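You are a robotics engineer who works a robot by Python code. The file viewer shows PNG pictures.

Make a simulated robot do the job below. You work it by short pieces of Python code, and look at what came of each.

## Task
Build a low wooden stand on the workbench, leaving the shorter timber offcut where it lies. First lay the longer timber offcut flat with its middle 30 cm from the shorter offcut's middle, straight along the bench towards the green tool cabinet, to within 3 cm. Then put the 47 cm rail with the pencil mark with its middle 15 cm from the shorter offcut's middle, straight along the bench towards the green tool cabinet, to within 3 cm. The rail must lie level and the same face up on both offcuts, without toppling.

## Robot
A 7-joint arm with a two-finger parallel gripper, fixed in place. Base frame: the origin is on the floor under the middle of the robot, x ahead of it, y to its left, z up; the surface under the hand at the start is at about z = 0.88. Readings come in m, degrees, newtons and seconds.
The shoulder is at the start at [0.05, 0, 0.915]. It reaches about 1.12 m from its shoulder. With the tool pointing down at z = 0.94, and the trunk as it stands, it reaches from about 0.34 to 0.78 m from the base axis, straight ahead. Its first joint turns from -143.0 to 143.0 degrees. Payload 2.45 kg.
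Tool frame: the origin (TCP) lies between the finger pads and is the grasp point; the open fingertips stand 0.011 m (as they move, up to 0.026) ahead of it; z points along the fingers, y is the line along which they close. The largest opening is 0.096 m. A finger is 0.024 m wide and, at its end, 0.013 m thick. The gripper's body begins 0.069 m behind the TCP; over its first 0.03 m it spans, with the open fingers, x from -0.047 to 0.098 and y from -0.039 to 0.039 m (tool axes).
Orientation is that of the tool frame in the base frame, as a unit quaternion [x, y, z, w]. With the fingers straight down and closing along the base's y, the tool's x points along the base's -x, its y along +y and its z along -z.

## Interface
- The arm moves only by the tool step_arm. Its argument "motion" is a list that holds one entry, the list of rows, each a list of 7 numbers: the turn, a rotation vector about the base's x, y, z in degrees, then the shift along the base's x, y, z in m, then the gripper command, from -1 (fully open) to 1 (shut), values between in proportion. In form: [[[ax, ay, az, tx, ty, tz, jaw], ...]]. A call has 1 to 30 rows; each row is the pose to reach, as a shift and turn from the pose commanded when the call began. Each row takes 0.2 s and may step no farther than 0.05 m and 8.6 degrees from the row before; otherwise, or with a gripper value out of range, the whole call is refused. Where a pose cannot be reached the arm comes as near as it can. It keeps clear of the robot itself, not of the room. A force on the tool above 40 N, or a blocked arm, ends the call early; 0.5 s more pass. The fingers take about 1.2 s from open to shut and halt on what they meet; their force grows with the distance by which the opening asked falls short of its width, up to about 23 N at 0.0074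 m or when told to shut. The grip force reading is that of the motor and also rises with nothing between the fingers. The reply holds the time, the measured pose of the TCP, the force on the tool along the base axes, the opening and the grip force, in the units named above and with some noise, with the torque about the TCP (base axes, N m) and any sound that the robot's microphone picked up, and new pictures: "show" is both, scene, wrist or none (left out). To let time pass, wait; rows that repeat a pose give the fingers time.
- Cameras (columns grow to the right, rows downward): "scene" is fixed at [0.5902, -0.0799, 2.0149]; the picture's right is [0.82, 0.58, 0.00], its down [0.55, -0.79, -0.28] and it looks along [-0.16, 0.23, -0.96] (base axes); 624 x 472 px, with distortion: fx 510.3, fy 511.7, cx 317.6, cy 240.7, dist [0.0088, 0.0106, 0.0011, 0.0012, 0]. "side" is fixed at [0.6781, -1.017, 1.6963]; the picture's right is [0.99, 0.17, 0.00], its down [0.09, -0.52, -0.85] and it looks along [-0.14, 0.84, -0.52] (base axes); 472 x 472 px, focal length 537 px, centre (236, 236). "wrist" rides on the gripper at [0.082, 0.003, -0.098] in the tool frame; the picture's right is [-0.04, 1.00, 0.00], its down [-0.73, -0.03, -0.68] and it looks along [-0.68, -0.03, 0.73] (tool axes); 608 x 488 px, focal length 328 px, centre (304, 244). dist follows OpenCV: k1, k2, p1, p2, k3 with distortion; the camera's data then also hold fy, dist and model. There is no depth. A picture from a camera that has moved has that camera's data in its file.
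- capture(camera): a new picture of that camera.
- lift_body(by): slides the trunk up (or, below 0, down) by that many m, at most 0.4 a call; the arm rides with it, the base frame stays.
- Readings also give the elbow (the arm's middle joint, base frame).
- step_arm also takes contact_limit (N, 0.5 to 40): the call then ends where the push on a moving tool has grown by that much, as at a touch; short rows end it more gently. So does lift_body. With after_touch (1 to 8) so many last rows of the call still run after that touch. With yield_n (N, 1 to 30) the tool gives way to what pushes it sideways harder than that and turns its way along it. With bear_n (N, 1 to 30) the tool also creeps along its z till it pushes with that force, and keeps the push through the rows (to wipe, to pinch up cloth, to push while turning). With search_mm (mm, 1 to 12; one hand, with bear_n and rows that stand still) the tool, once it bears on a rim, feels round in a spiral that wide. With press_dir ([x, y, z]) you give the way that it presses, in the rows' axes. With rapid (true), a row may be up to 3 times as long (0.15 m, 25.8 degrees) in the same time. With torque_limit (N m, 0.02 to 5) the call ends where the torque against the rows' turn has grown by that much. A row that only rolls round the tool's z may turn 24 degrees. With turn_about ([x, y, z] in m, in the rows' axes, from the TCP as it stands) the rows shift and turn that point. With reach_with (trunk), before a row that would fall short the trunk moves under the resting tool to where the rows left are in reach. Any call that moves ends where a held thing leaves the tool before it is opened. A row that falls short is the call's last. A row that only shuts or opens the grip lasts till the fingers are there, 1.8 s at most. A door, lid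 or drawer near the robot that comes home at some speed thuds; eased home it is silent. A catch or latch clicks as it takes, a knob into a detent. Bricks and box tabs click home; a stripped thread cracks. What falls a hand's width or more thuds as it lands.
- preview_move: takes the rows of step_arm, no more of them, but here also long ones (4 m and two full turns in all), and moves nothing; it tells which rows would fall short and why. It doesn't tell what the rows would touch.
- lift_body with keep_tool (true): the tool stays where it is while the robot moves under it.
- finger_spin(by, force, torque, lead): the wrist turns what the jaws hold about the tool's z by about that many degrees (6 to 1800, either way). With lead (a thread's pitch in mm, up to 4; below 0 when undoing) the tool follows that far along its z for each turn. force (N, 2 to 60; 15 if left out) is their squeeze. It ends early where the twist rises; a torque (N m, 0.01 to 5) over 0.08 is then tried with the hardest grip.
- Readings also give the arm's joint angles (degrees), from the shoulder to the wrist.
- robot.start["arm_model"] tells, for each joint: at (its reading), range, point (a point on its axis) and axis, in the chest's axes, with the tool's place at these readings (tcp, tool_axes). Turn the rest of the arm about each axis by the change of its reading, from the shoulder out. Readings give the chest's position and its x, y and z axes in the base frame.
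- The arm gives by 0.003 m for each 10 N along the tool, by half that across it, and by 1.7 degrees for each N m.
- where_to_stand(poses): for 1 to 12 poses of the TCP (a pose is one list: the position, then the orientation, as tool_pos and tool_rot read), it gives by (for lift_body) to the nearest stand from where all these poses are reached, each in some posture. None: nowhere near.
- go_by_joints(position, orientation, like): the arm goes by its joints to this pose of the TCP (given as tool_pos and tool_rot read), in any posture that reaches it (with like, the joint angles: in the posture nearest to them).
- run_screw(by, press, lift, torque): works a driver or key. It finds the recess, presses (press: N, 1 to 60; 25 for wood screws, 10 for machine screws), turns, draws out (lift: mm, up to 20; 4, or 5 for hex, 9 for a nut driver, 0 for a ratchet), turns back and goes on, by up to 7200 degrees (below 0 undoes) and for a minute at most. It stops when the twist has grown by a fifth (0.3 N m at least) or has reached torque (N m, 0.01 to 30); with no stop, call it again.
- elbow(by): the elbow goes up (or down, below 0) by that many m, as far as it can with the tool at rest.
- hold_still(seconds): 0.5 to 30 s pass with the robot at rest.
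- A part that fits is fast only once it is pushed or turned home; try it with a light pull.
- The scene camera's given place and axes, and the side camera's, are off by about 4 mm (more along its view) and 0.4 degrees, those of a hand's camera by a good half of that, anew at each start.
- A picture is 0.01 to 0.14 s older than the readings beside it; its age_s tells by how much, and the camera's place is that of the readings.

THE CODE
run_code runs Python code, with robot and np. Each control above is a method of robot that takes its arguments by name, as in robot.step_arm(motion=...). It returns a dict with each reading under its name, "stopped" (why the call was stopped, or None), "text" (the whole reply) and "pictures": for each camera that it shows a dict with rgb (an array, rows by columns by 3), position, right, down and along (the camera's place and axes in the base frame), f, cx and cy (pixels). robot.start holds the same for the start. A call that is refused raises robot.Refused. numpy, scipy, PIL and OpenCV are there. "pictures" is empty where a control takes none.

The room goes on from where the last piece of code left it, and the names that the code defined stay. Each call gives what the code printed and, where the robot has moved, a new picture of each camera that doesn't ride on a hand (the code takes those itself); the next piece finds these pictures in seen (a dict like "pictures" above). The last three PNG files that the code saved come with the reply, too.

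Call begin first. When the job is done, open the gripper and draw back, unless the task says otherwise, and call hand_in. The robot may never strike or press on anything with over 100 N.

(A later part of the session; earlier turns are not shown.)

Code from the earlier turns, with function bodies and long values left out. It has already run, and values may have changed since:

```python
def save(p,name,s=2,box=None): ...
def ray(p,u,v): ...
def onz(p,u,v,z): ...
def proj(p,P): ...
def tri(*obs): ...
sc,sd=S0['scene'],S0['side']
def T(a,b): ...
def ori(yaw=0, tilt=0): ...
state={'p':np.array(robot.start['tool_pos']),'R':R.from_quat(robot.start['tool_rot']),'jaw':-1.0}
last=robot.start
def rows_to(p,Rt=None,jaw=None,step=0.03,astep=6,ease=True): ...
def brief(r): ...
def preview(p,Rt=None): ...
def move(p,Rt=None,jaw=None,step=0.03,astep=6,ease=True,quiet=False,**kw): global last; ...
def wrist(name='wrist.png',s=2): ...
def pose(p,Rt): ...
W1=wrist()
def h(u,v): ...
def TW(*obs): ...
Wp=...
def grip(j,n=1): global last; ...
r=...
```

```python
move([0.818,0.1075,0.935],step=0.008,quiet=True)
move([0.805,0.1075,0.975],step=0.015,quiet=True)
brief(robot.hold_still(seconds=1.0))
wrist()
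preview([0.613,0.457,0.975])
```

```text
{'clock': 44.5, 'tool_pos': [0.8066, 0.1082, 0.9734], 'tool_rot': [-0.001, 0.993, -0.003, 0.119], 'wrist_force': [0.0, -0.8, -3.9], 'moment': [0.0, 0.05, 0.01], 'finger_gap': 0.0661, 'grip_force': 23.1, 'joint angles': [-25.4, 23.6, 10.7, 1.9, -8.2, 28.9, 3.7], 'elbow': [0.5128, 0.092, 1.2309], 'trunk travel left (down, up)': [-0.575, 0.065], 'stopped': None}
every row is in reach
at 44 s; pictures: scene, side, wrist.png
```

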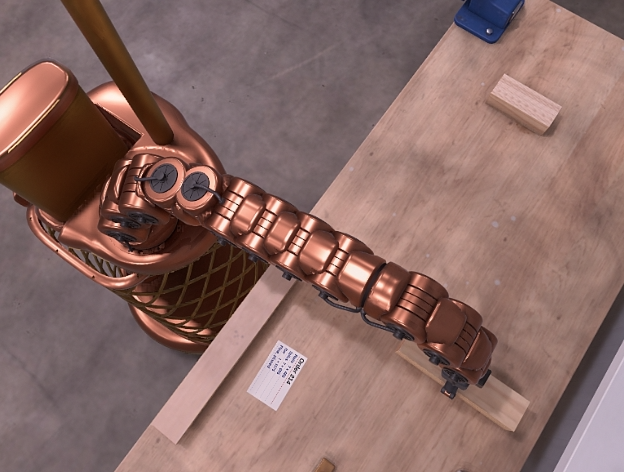

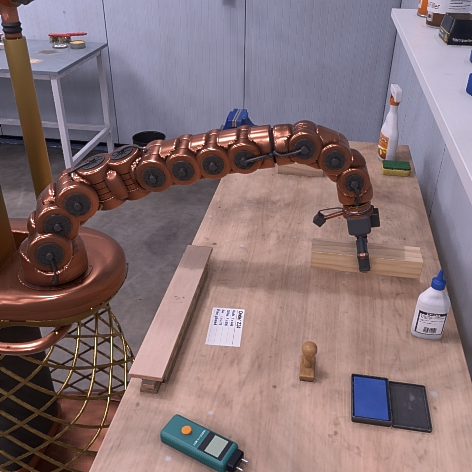

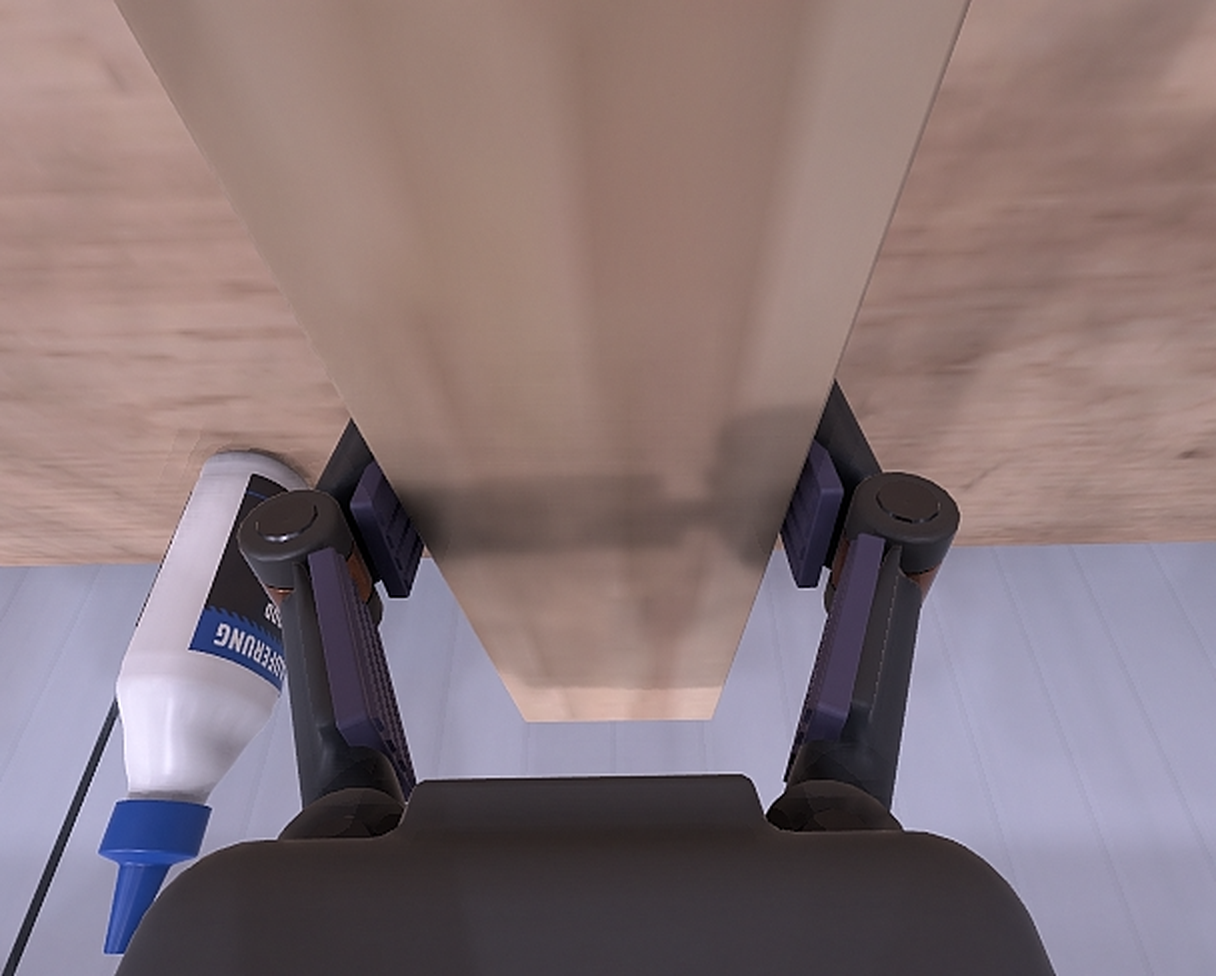

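```python
move([0.613,0.457,0.975],step=0.025)
move([0.613,0.457,0.925],step=0.015)
r=move([0.613,0.457,0.906],step=0.002,ease=False,contact_limit=5)
brief(robot.hold_still(seconds=0.8))
wrist()
```

```text
!! clock: 45.8
tool_pos: [0.7841, 0.1441, 0.9757]
tool_rot: [-0.004, 0.993, -0.002, 0.12]
wrist_force: [-0.2, 1.0, -0.3]
moment: [-0.07, -0.03, -0.05]
finger_gap: 0.0193
grip_force: 1.6
joint angles: [-27.5, 21.5, 10.1, 5.1, -10.7, 26.7, 8.2]
elbow: [0.4937, 0.1116, 1.2515]
joints allow a turn about the tool's z of: [170.0, -190.0]
trunk travel left (down, up): [-0.575, 0.065]
chest position: [0.0001, 0.0003, 1.0008]
chest axes: [[1.0, 0.0, 0.0004], [0.0, 1.0, -0.0007], [-0.0004, 0.0007, 1.0]]
stopped in row 5: the held thing left the tool; the commanded pose is now the measured one
{'clock': 52.9, 'tool_pos': [0.6134, 0.4539, 0.9248], 'tool_rot': [-0.002, 0.993, -0.002, 0.121], 'wrist_force': [-0.9, 0.0, -0.2], 'moment': [0.01, 0.01, -0.04], 'finger_gap': 0.0001, 'grip_force': 15.9, 'joint angles': [-40.6, 20.7, -1.5, 9.3, -8.7, 23.6, 45.3], 'elbow': [0.3894, 0.3142, 1.2494], 'trunk travel left (down, up)': [-0.575, 0.065], 'stopped': None}
{'clock': 55.1, 'tool_pos': [0.6144, 0.4547, 0.9066], 'tool_rot': [-0.002, 0.993, -0.002, 0.121], 'wrist_force': [0.7, 0.0, 2.8], 'moment': [0.0, 0.0, -0.04], 'finger_gap': 0.0001, 'grip_force': 15.8, 'joint angles': [-40.4, 21.0, -1.6, 9.7, -8.8, 22.7, 45.8], 'elbow': [0.3924, 0.3127, 1.2361], 'trunk travel left (down, up)': [-0.575, 0.065], 'stopped': None}
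{'clock': 55.9, 'tool_pos': [0.6144, 0.4546, 0.9066], 'tool_rot': [-0.002, 0.993, -0.002, 0.121], 'wrist_force': [1.6, -0.8, 3.0], 'moment': [0.0, 0.04, 0.04], 'finger_gap': 0.0001, 'grip_force': 15.7, 'joint angles': [-40.4, 21.0, -1.6, 9.8, -8.8, 22.7, 45.8], 'elbow': [0.3898, 0.3145, 1.2391], 'trunk travel left (down, up)': [-0.575, 0.065], 'stopped': None}
at 56 s; pictures: scene, side, wrist.png
```

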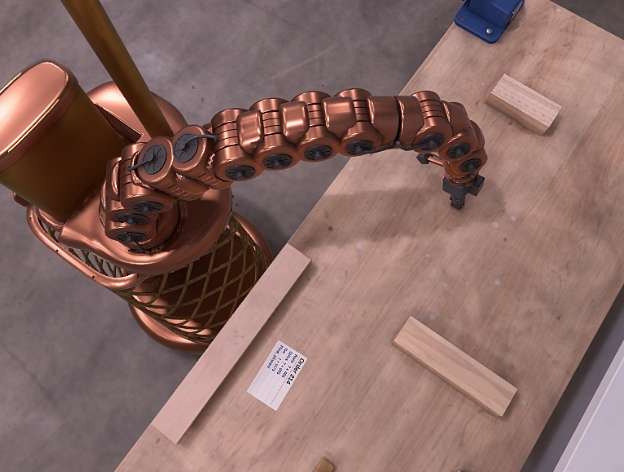

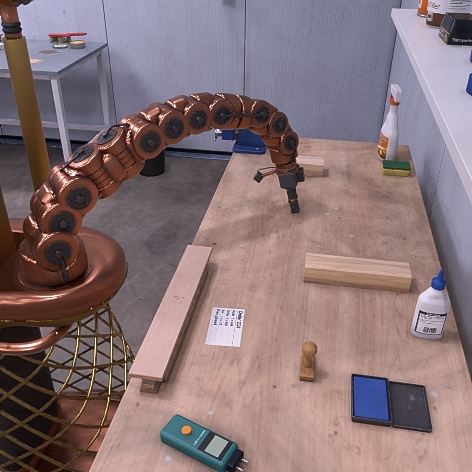

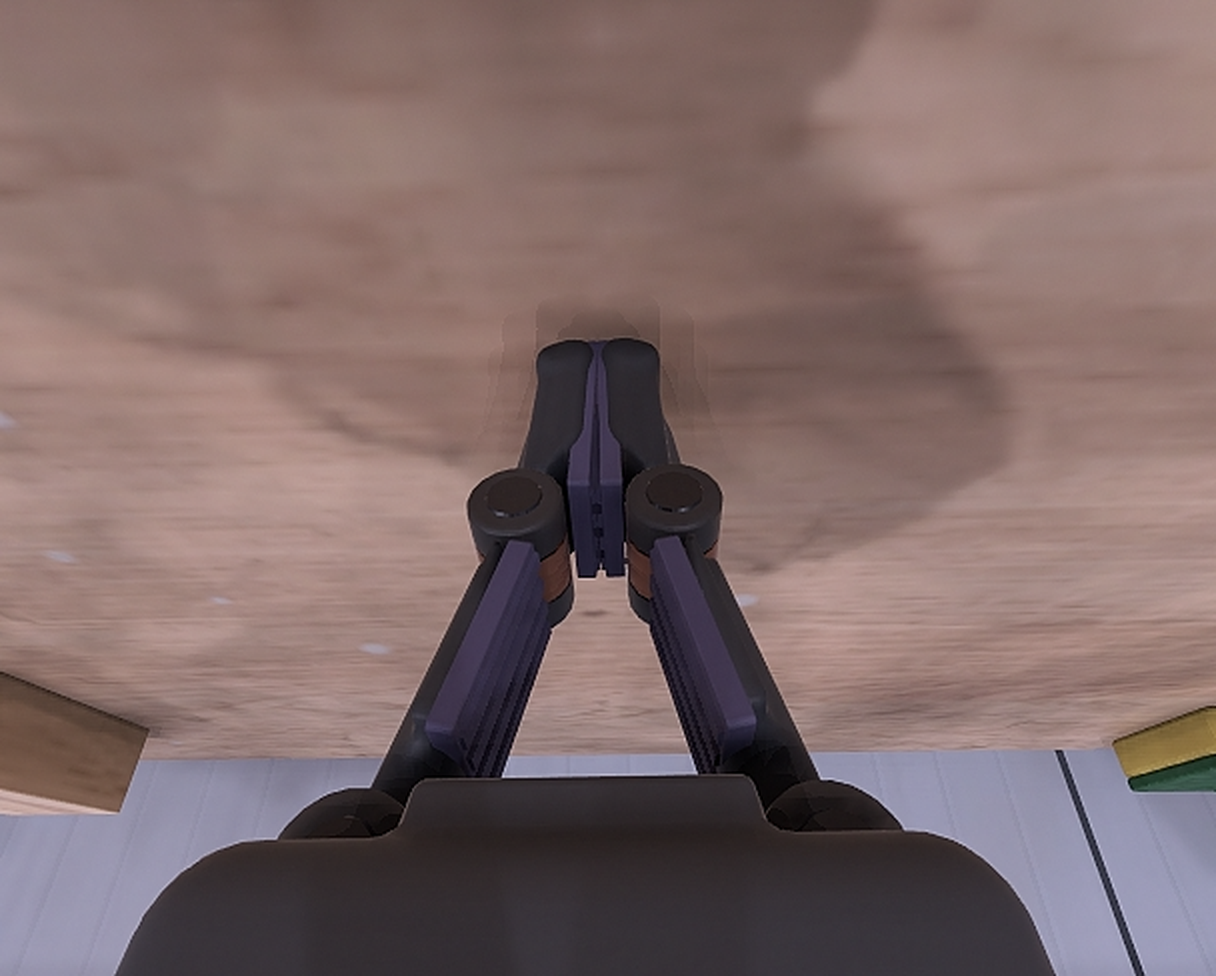

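```python
class Stop(Exception): pass
def go(*a,**k):
    r=move(*a,**k)
    if r['stopped']: raise Stop(r['stopped'])
    return r
go([0.613,0.455,1.0],step=0.03,quiet=True)
grip(-1.0)
go([0.64,0.14,1.04],ori(0,5),step=0.04)
robot.hold_still(seconds=0.5)
W10=wrist('w10.png')
```

```text
{'clock': 62.1, 'tool_pos': [0.641, 0.1384, 1.0399], 'tool_rot': [0.002, 0.999, 0.001, 0.046], 'wrist_force': [0.5, 0.3, -0.4], 'moment': [-0.04, -0.03, -0.02], 'finger_gap': 0.096, 'grip_force': 0.0, 'joint angles': [-20.4, 12.6, 4.9, 14.7, -9.1, 26.0, 15.7], 'elbow': [0.4031, 0.0814, 1.3618], 'trunk travel left (down, up)': [-0.567, 0.073], 'stopped': None}
at 63 s; pictures: scene, side, w10.png
```

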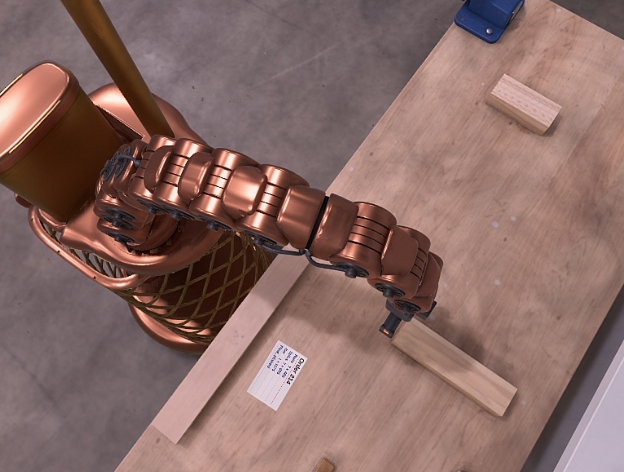

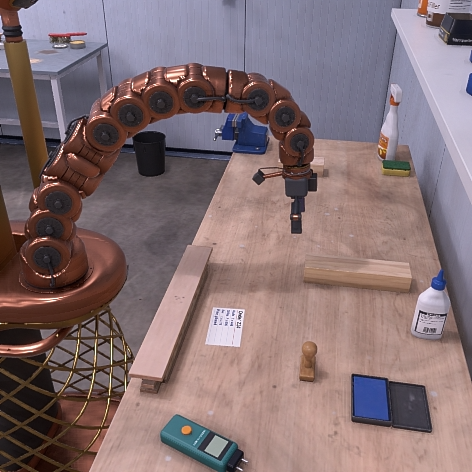

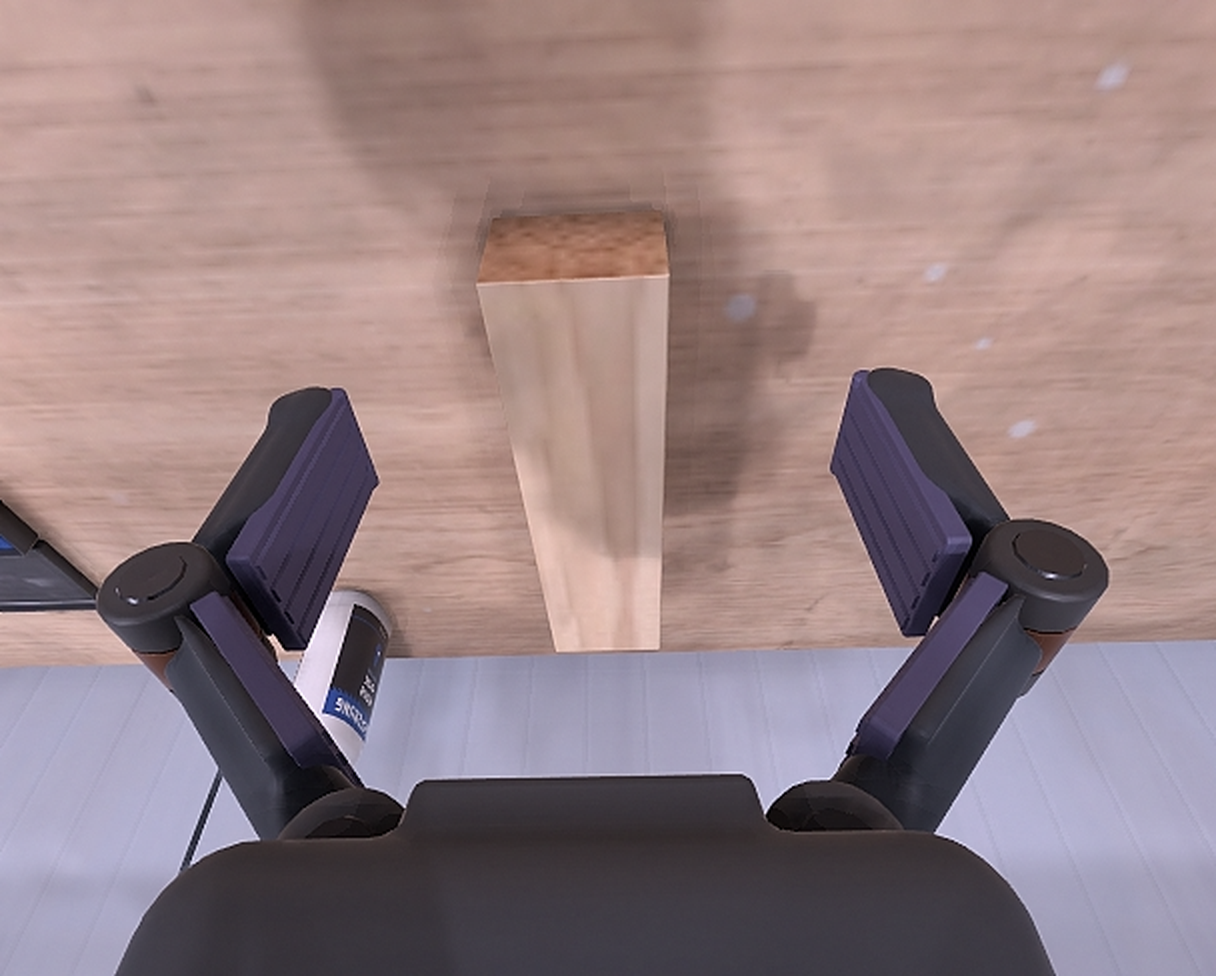

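```python
C=np.array([onz(W10,*h(*uv),0.93) for uv in [(669,274),(477,284),(659,649),(556,652)]]); print(C)
c=C.mean(0); dv=(C[2]+C[3]-C[0]-C[1]); yaw=np.degrees(np.arctan2(dv[1],dv[0])); print(c,yaw)
go([c[0]-0.015,c[1],0.975],ori(yaw,10),step=0.03)
go([c[0]-0.001,c[1],0.911],step=0.02,contact_limit=6)
grip(-0.5); brief(grip(1.0,5))
brief(robot.hold_still(seconds=0.6))
Wa=wrist('a.png')
go(state['p']+[0,0,0.012],step=0.004,quiet=True)
brief(robot.hold_still(seconds=3.0))
Wb=wrist('b.png')
```

```text
[[0.6647 0.1568 0.93  ]
 [0.6656 0.0918 0.93  ]
 [0.9232 0.1568 0.93  ]
 [0.9241 0.0917 0.93  ]]
[0.7944 0.1243 0.93  ] -0.01498553004459492
{'clock': 64.7, 'tool_pos': [0.781, 0.1236, 0.975], 'tool_rot': [0.003, 0.996, 0.0, 0.088], 'wrist_force': [0.4, -0.4, -0.4], 'moment': [0.0, 0.01, 0.01], 'finger_gap': 0.096, 'grip_force': 0.1, 'joint angles': [-19.1, 22.1, 5.8, 3.9, -6.1, 29.3, 8.1], 'elbow': [0.5077, 0.0902, 1.2501], 'trunk travel left (down, up)': [-0.567, 0.073], 'stopped': None}
{'clock': 67.8, 'tool_pos': [0.7956, 0.1224, 0.9096], 'tool_rot': [0.003, 0.996, 0.0, 0.088], 'wrist_force': [-0.6, -0.8, 0.3], 'moment': [0.01, 0.02, -0.01], 'finger_gap': 0.096, 'grip_force': 0.0, 'joint angles': [-18.9, 23.9, 5.9, 4.2, -5.1, 27.0, 7.9], 'elbow': [0.5216, 0.0969, 1.202], 'trunk travel left (down, up)': [-0.567, 0.073], 'stopped': None}
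{'clock': 70.0, 'tool_pos': [0.7943, 0.1225, 0.9107], 'tool_rot': [0.002, 0.996, 0.0, 0.089], 'wrist_force': [-1.0, 0.0, 1.1], 'moment': [0.1, 0.05, 0.06], 'finger_gap': 0.066, 'grip_force': 22.9, 'joint angles': [-18.8, 23.8, 6.0, 4.3, -5.0, 26.9, 7.7], 'elbow': [0.5263, 0.0927, 1.2035], 'trunk travel left (down, up)': [-0.567, 0.073], 'stopped': None}
{'clock': 70.5, 'tool_pos': [0.7942, 0.1225, 0.9107], 'tool_rot': [0.002, 0.996, 0.0, 0.089], 'wrist_force': [-2.1, -0.5, 0.4], 'moment': [0.03, -0.12, -0.14], 'finger_gap': 0.066, 'grip_force': 22.4, 'joint angles': [-18.8, 23.8, 6.0, 4.3, -5.1, 26.9, 7.7], 'elbow': [0.5263, 0.0927, 1.2035], 'trunk travel left (down, up)': [-0.567, 0.073], 'stopped': None}
{'clock': 74.9, 'tool_pos': [0.796, 0.1224, 0.9221], 'tool_rot': [0.002, 0.996, 0.0, 0.089], 'wrist_force': [0.0, 0.1, -4.1], 'moment': [0.0, -0.03, 0.02], 'finger_gap': 0.066, 'grip_force': 23.0, 'joint angles': [-18.7, 23.8, 5.9, 3.7, -5.0, 27.7, 7.6], 'elbow': [0.522, 0.0902, 1.2084], 'trunk travel left (down, up)': [-0.567, 0.073], 'stopped': None}
at 75 s; pictures: scene, side, a.png, b.png
```

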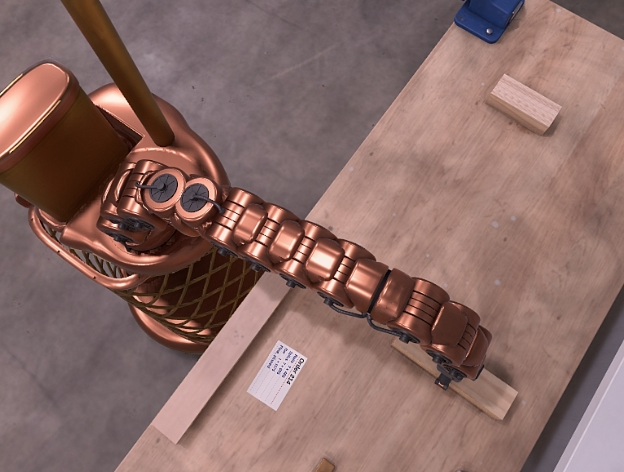

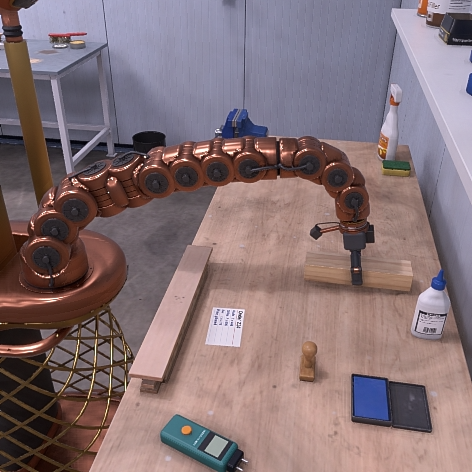

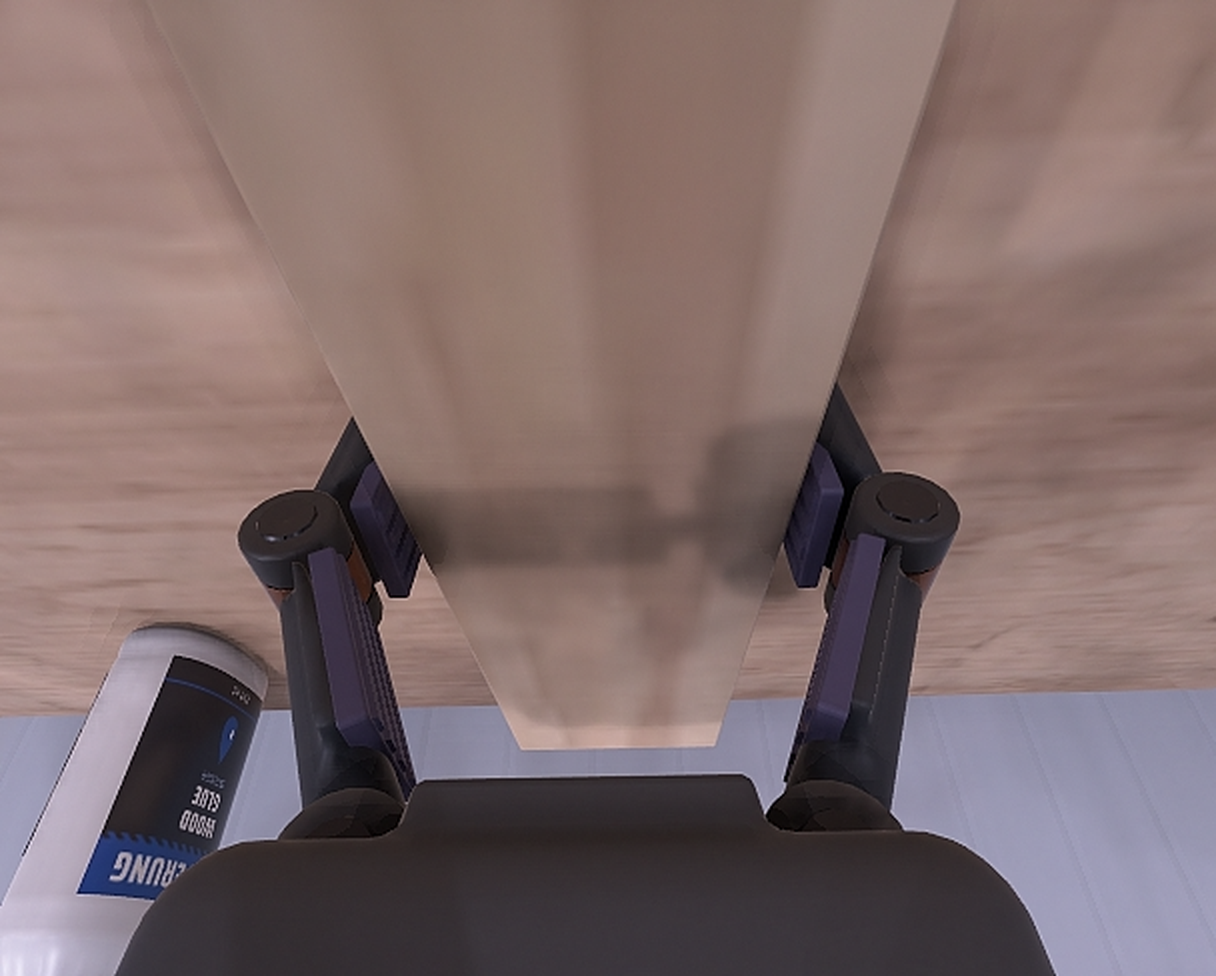

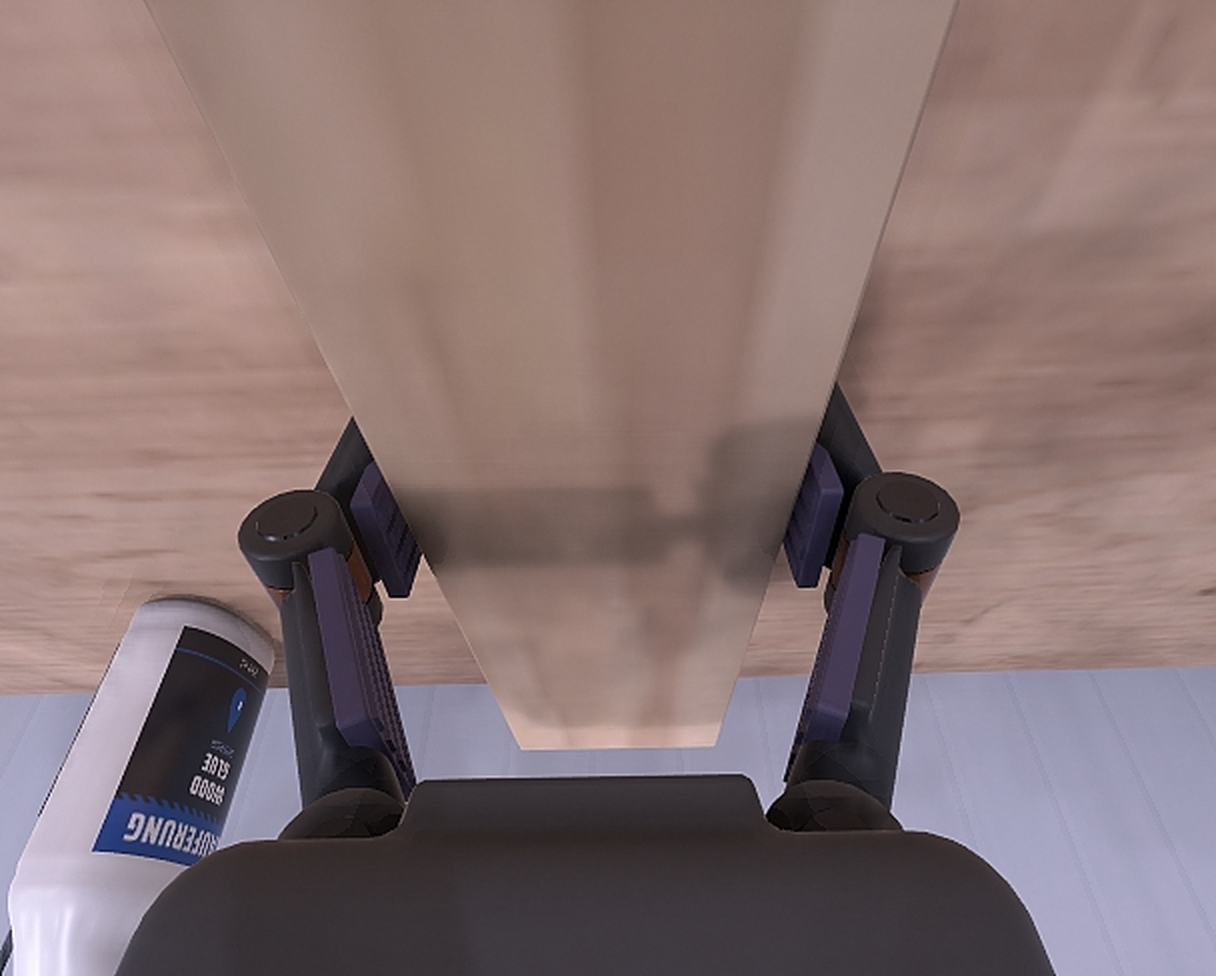

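```python
preview([0.615,0.457,0.927])
go([0.795,0.124,0.927],step=0.004,quiet=True)
go([0.705,0.29,0.927],step=0.010)
go([0.615,0.457,0.927],step=0.010)
brief(robot.hold_still(seconds=0.8))
Wb=wrist('b.png')
```

```text
every row is in reach
{'clock': 80.9, 'tool_pos': [0.7058, 0.2881, 0.9249], 'tool_rot': [0.002, 0.996, -0.002, 0.087], 'wrist_force': [-0.5, 0.3, -3.7], 'moment': [0.0, 0.03, 0.04], 'finger_gap': 0.066, 'grip_force': 22.7, 'joint angles': [-26.2, 20.3, 0.5, 9.3, -5.1, 24.3, 26.7], 'elbow': [0.4637, 0.1986, 1.2467], 'trunk travel left (down, up)': [-0.567, 0.073], 'stopped': None}
{'clock': 86.2, 'tool_pos': [0.6164, 0.4563, 0.9263], 'tool_rot': [0.002, 0.996, -0.002, 0.086], 'wrist_force': [0.2, 0.6, -4.2], 'moment': [0.0, 0.03, 0.0], 'finger_gap': 0.066, 'grip_force': 22.9, 'joint angles': [-33.7, 21.8, -5.4, 6.7, -2.7, 26.8, 44.3], 'elbow': [0.4068, 0.3087, 1.2333], 'trunk travel left (down, up)': [-0.567, 0.073], 'stopped': None}
{'clock': 87.0, 'tool_pos': [0.6165, 0.4563, 0.9265], 'tool_rot': [0.002, 0.996, -0.002, 0.087], 'wrist_force': [-0.1, 0.7, -4.6], 'moment': [0.01, 0.0, -0.01], 'finger_gap': 0.066, 'grip_force': 22.9, 'joint angles': [-33.7, 21.8, -5.4, 6.7, -2.6, 26.8, 44.3], 'elbow': [0.4068, 0.3087, 1.2333], 'trunk travel left (down, up)': [-0.567, 0.073], 'stopped': None}
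at 87 s; pictures: scene, side, b.png
```

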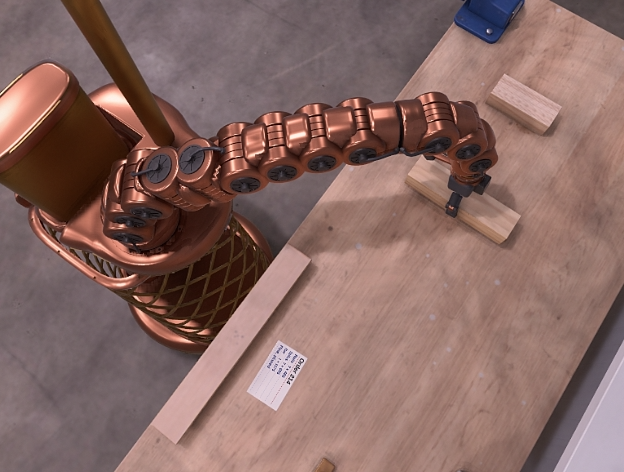

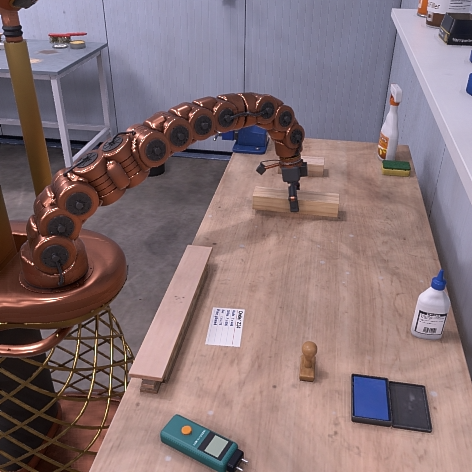

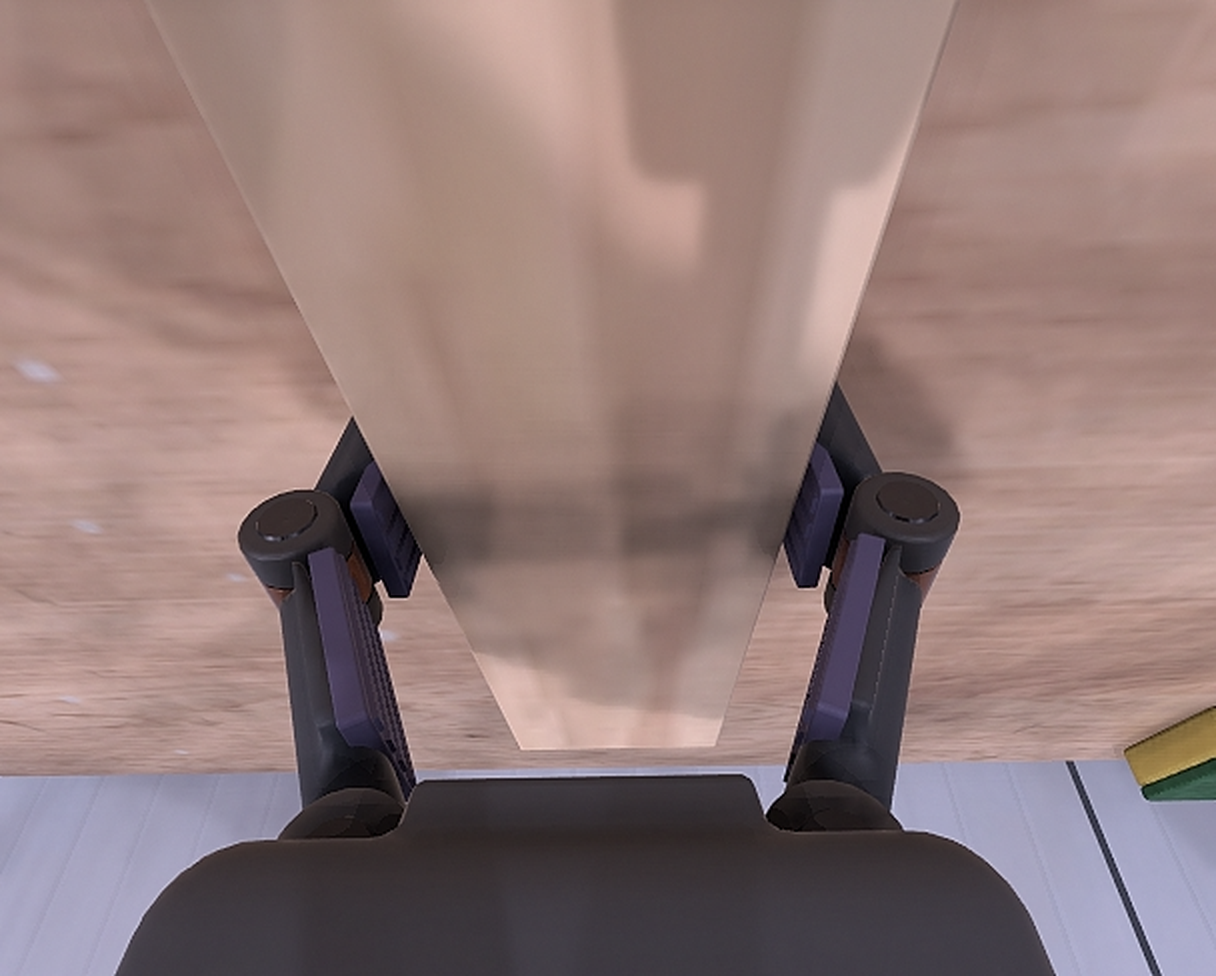

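```python
r=move([0.614,0.457,0.906],step=0.0015,ease=False,contact_limit=5)
brief(robot.hold_still(seconds=0.8))
```

```text
!! clock: 90.2
tool_pos: [0.6157, 0.4557, 0.9109]
tool_rot: [0.003, 0.996, -0.001, 0.087]
wrist_force: [0.9, -0.2, -1.9]
moment: [0.0, -0.05, 0.03]
finger_gap: 0.066
grip_force: 22.5
joint angles: [-33.7, 22.0, -5.5, 7.2, -2.6, 25.9, 44.6]
elbow: [0.4066, 0.3054, 1.2248]
joints allow a turn about the tool's z of: [130.0, -220.0]
trunk travel left (down, up): [-0.567, 0.073]
chest position: [-0.0003, 0.0005, 0.9921]
chest axes: [[1.0, 0.0, -0.0001], [0.0, 1.0, -0.0003], [0.0001, 0.0003, 1.0]]
stopped in row 14: the force on the tool changed by as much as was asked; the commanded pose now lies on the row's line, as far along as the tool got
{'clock': 91.0, 'tool_pos': [0.6158, 0.4558, 0.9109], 'tool_rot': [0.002, 0.996, -0.001, 0.087], 'wrist_force': [-1.1, -0.4, -1.5], 'moment': [0.04, 0.14, 0.07], 'finger_gap': 0.066, 'grip_force': 22.8, 'joint angles': [-33.6, 22.0, -5.5, 7.2, -2.7, 25.9, 44.6], 'elbow': [0.4066, 0.3054, 1.2248], 'trunk travel left (down, up)': [-0.567, 0.073], 'stopped': None}
at 91 s; pictures: scene, side
```

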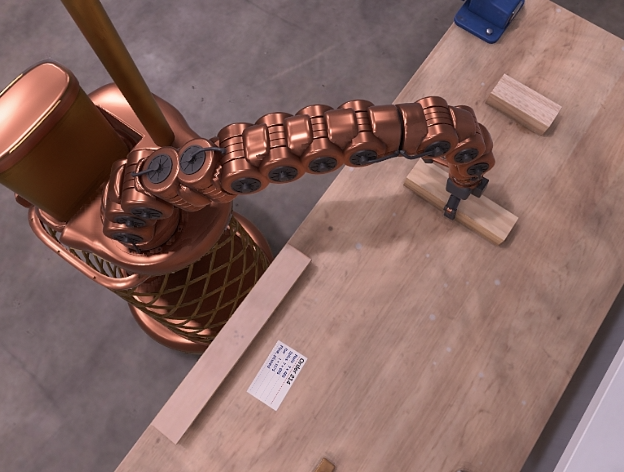

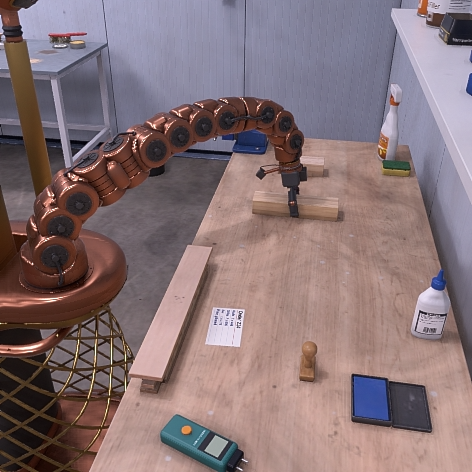

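```python
go(state['p']+[0,0,-0.0005],quiet=True)
grip(-0.55); brief(grip(-1.0))
go(state['p']+[-0.012,0,0.08],step=0.02,quiet=True)
go([0.56,0.28,1.05],ori(0,5),step=0.04,quiet=True)
go([0.45,0.10,1.06],ori(-90,-10),step=0.04,astep=7)
robot.hold_still(seconds=0.5)
W11=wrist('w11.png')
p=robot.capture(camera='scene')['pictures']['scene']; save(p,'a.png',4,(380,50,600,270))
```

```text
{'clock': 92.8, 'tool_pos': [0.6161, 0.4538, 0.9102], 'tool_rot': [0.002, 0.996, -0.001, 0.087], 'wrist_force': [-0.3, -0.4, 0.3], 'moment': [-0.03, 0.0, 0.0], 'finger_gap': 0.0954, 'grip_force': 0.0, 'joint angles': [-33.6, 21.9, -5.5, 7.4, -2.6, 25.8, 44.6], 'elbow': [0.4081, 0.3056, 1.2253], 'trunk travel left (down, up)': [-0.567, 0.073], 'stopped': None}
{'clock': 100.2, 'tool_pos': [0.45, 0.0987, 1.0607], 'tool_rot': [0.702, 0.706, 0.062, -0.062], 'wrist_force': [-0.9, 0.3, -0.3], 'moment': [0.0, 0.04, 0.02], 'finger_gap': 0.0954, 'grip_force': 0.1, 'joint angles': [-5.7, 2.6, -1.3, 26.4, 13.7, 22.1, 90.3], 'elbow': [0.2522, 0.0294, 1.4348], 'trunk travel left (down, up)': [-0.567, 0.073], 'stopped': None}
at 101 s; pictures: scene, side, w11.png, a.png
```

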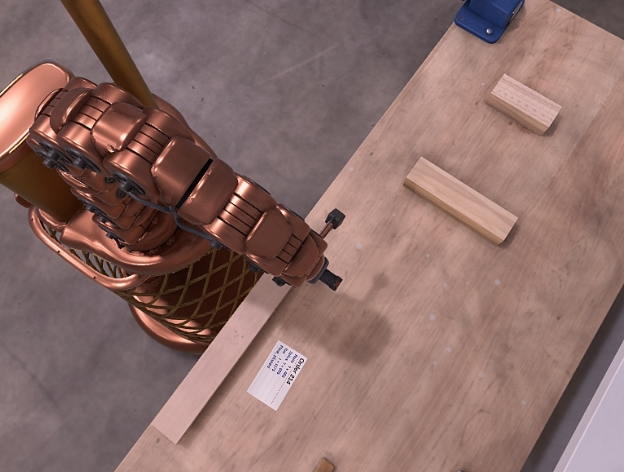

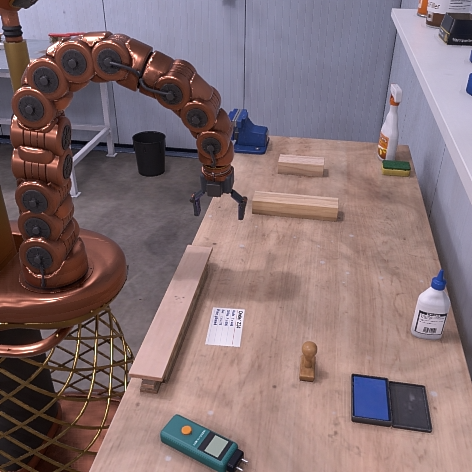

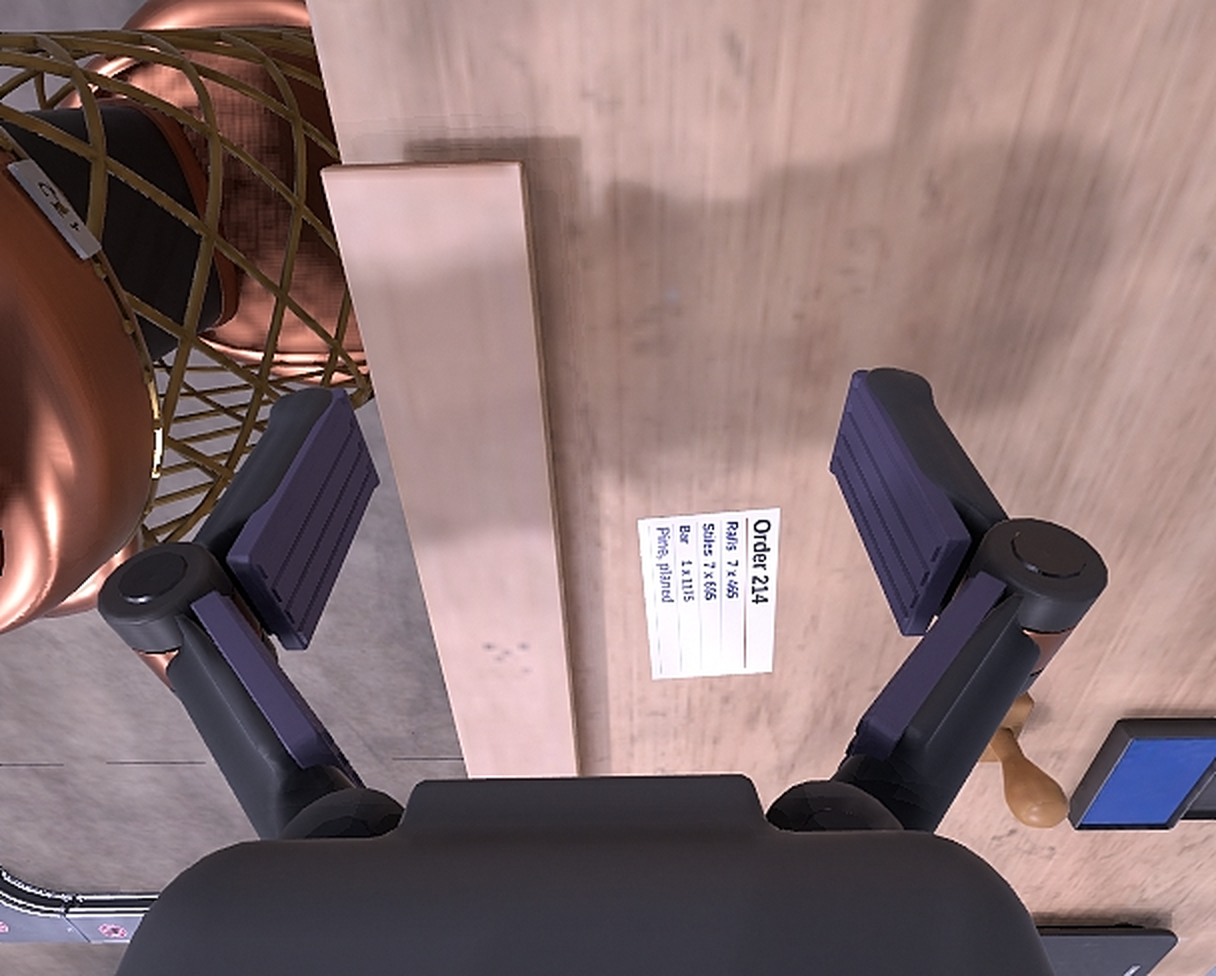

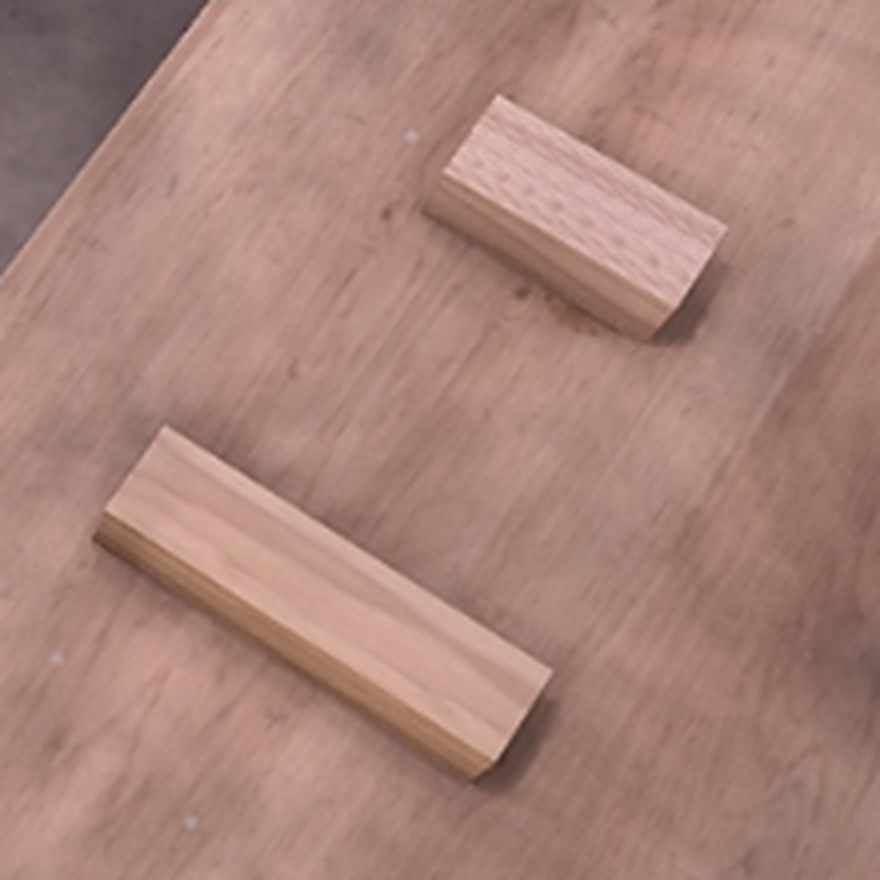

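```python
def q4(u,v): return (380+(u+.5)/4-.5,50+(v+.5)/4-.5)
s_=np.array([onz(p,*q4(*uv),0.929) for uv in [(500,95),(728,227),(674,309),(443,172)]])
l_=np.array([onz(p,*q4(*uv),0.929) for uv in [(166,425),(553,671),(493,763),(104,511)]])
print(s_.mean(0),l_.mean(0),s_.mean(0)-l_.mean(0))
E=np.array([onz(W11,*h(*uv),0.933) for uv in [(322,170),(521,165),(469,775),(577,775)]]); print(E)
E2=np.array([onz(W1,*h(*uv),0.933) for uv in [(431,377),(515,373),(192,0),(383,0)]]); print(E2)
print([onz(sc,*h(*uv),0.933) for uv in [(577,486),(623,520),(353,887),(302,849)]])
def preview_path(wps):
    rows=[[*map(float,(Rt*state['R'].inv()).as_rotvec(degrees=True)),*map(float,np.array(P)-state['p']),state['jaw']] for P,Rt in wps]
    print(robot.preview_move(motion=[rows])['text'])
G=ori(-90,-38)
preview_path([([0.388,-0.096,1.02],G),([0.388,-0.096,0.929],G),([0.388,-0.096,0.945],G),([0.5,0.03,0.945],G),([0.615,0.15,0.945],G),([0.615,0.15,0.992],G),([0.615,0.3,0.992],G),([0.615,0.45,0.992],G),([0.615,0.55,0.992],G),([0.615,0.607,0.992],G),([0.615,0.607,0.972],G),([0.615,0.57,1.03],G)])
```

```text
[0.6138 0.7553 0.929 ] [0.6146 0.4506 0.929 ] [-0.0008  0.3047  0.    ]
[[ 0.3564  0.1364  0.933 ]
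 [ 0.4223  0.1358  0.933 ]
 [ 0.3557 -0.1945  0.933 ]
 [ 0.4209 -0.196   0.933 ]]
[[ 0.3566 -0.3245  0.933 ]
 [ 0.4209 -0.3221  0.933 ]
 [ 0.3567 -0.0422  0.933 ]
 [ 0.4224 -0.0452  0.933 ]]
[array([0.3583, 0.1371, 0.933 ]), array([0.4221, 0.1348, 0.933 ]), array([ 0.4191, -0.3223,  0.933 ]), array([ 0.3549, -0.3244,  0.933 ])]
every row is in reach
at 101 s; pictures: scene, side
```

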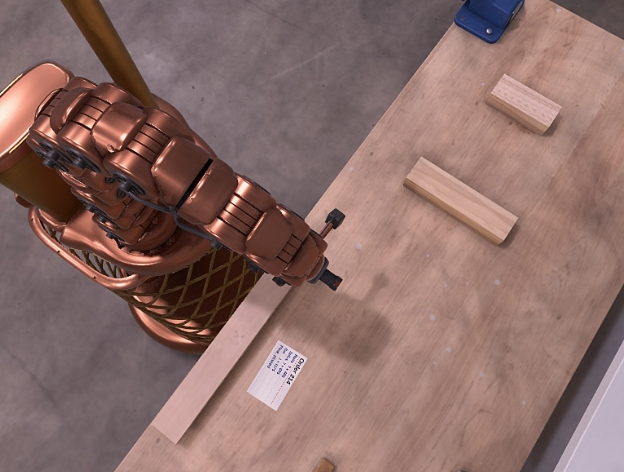

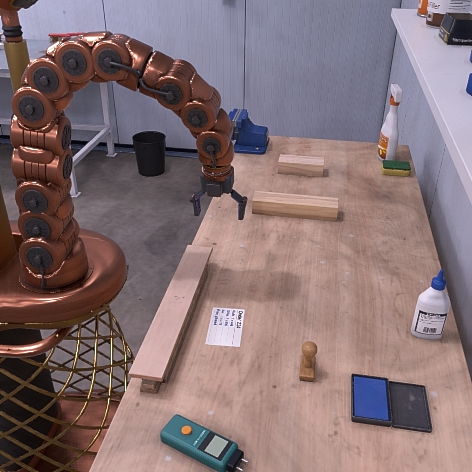

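```python
go([0.389,-0.094,1.01],G,step=0.03,astep=5)
go([0.389,-0.094,0.975],G,step=0.02)
brief(robot.hold_still(seconds=0.6))
W12=wrist()
p=robot.capture(camera='side')['pictures']['side']; save(p,'a.png',4,(80,170,280,420))
```

```text
{'clock': 103.0, 'tool_pos': [0.3896, -0.0959, 1.01], 'tool_rot': [0.669, 0.67, 0.23, -0.228], 'wrist_force': [0.5, -0.1, -0.2], 'moment': [0.04, -0.01, 0.04], 'finger_gap': 0.0954, 'grip_force': 0.0, 'joint angles': [27.0, 5.3, 19.8, 27.3, -6.7, 24.6, 61.3], 'elbow': [0.2042, -0.2379, 1.352], 'trunk travel left (down, up)': [-0.567, 0.073], 'stopped': None}
{'clock': 103.7, 'tool_pos': [0.3882, -0.0964, 0.9745], 'tool_rot': [0.668, 0.669, 0.23, -0.23], 'wrist_force': [0.3, 0.7, 0.0], 'moment': [0.03, 0.03, 0.01], 'finger_gap': 0.0954, 'grip_force': 0.0, 'joint angles': [28.1, 6.5, 20.1, 28.2, -7.9, 22.8, 59.2], 'elbow': [0.2178, -0.2468, 1.3307], 'trunk travel left (down, up)': [-0.567, 0.073], 'stopped': None}
{'clock': 104.3, 'tool_pos': [0.3883, -0.0967, 0.9748], 'tool_rot': [0.667, 0.671, 0.229, -0.23], 'wrist_force': [0.5, -0.6, 0.1], 'moment': [-0.04, 0.03, 0.0], 'finger_gap': 0.0954, 'grip_force': 0.1, 'joint angles': [28.1, 6.4, 20.0, 28.2, -7.9, 22.7, 59.3], 'elbow': [0.2179, -0.246, 1.3313], 'trunk travel left (down, up)': [-0.567, 0.073], 'stopped': None}
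at 104 s; pictures: scene, side, wrist.png, a.png
```

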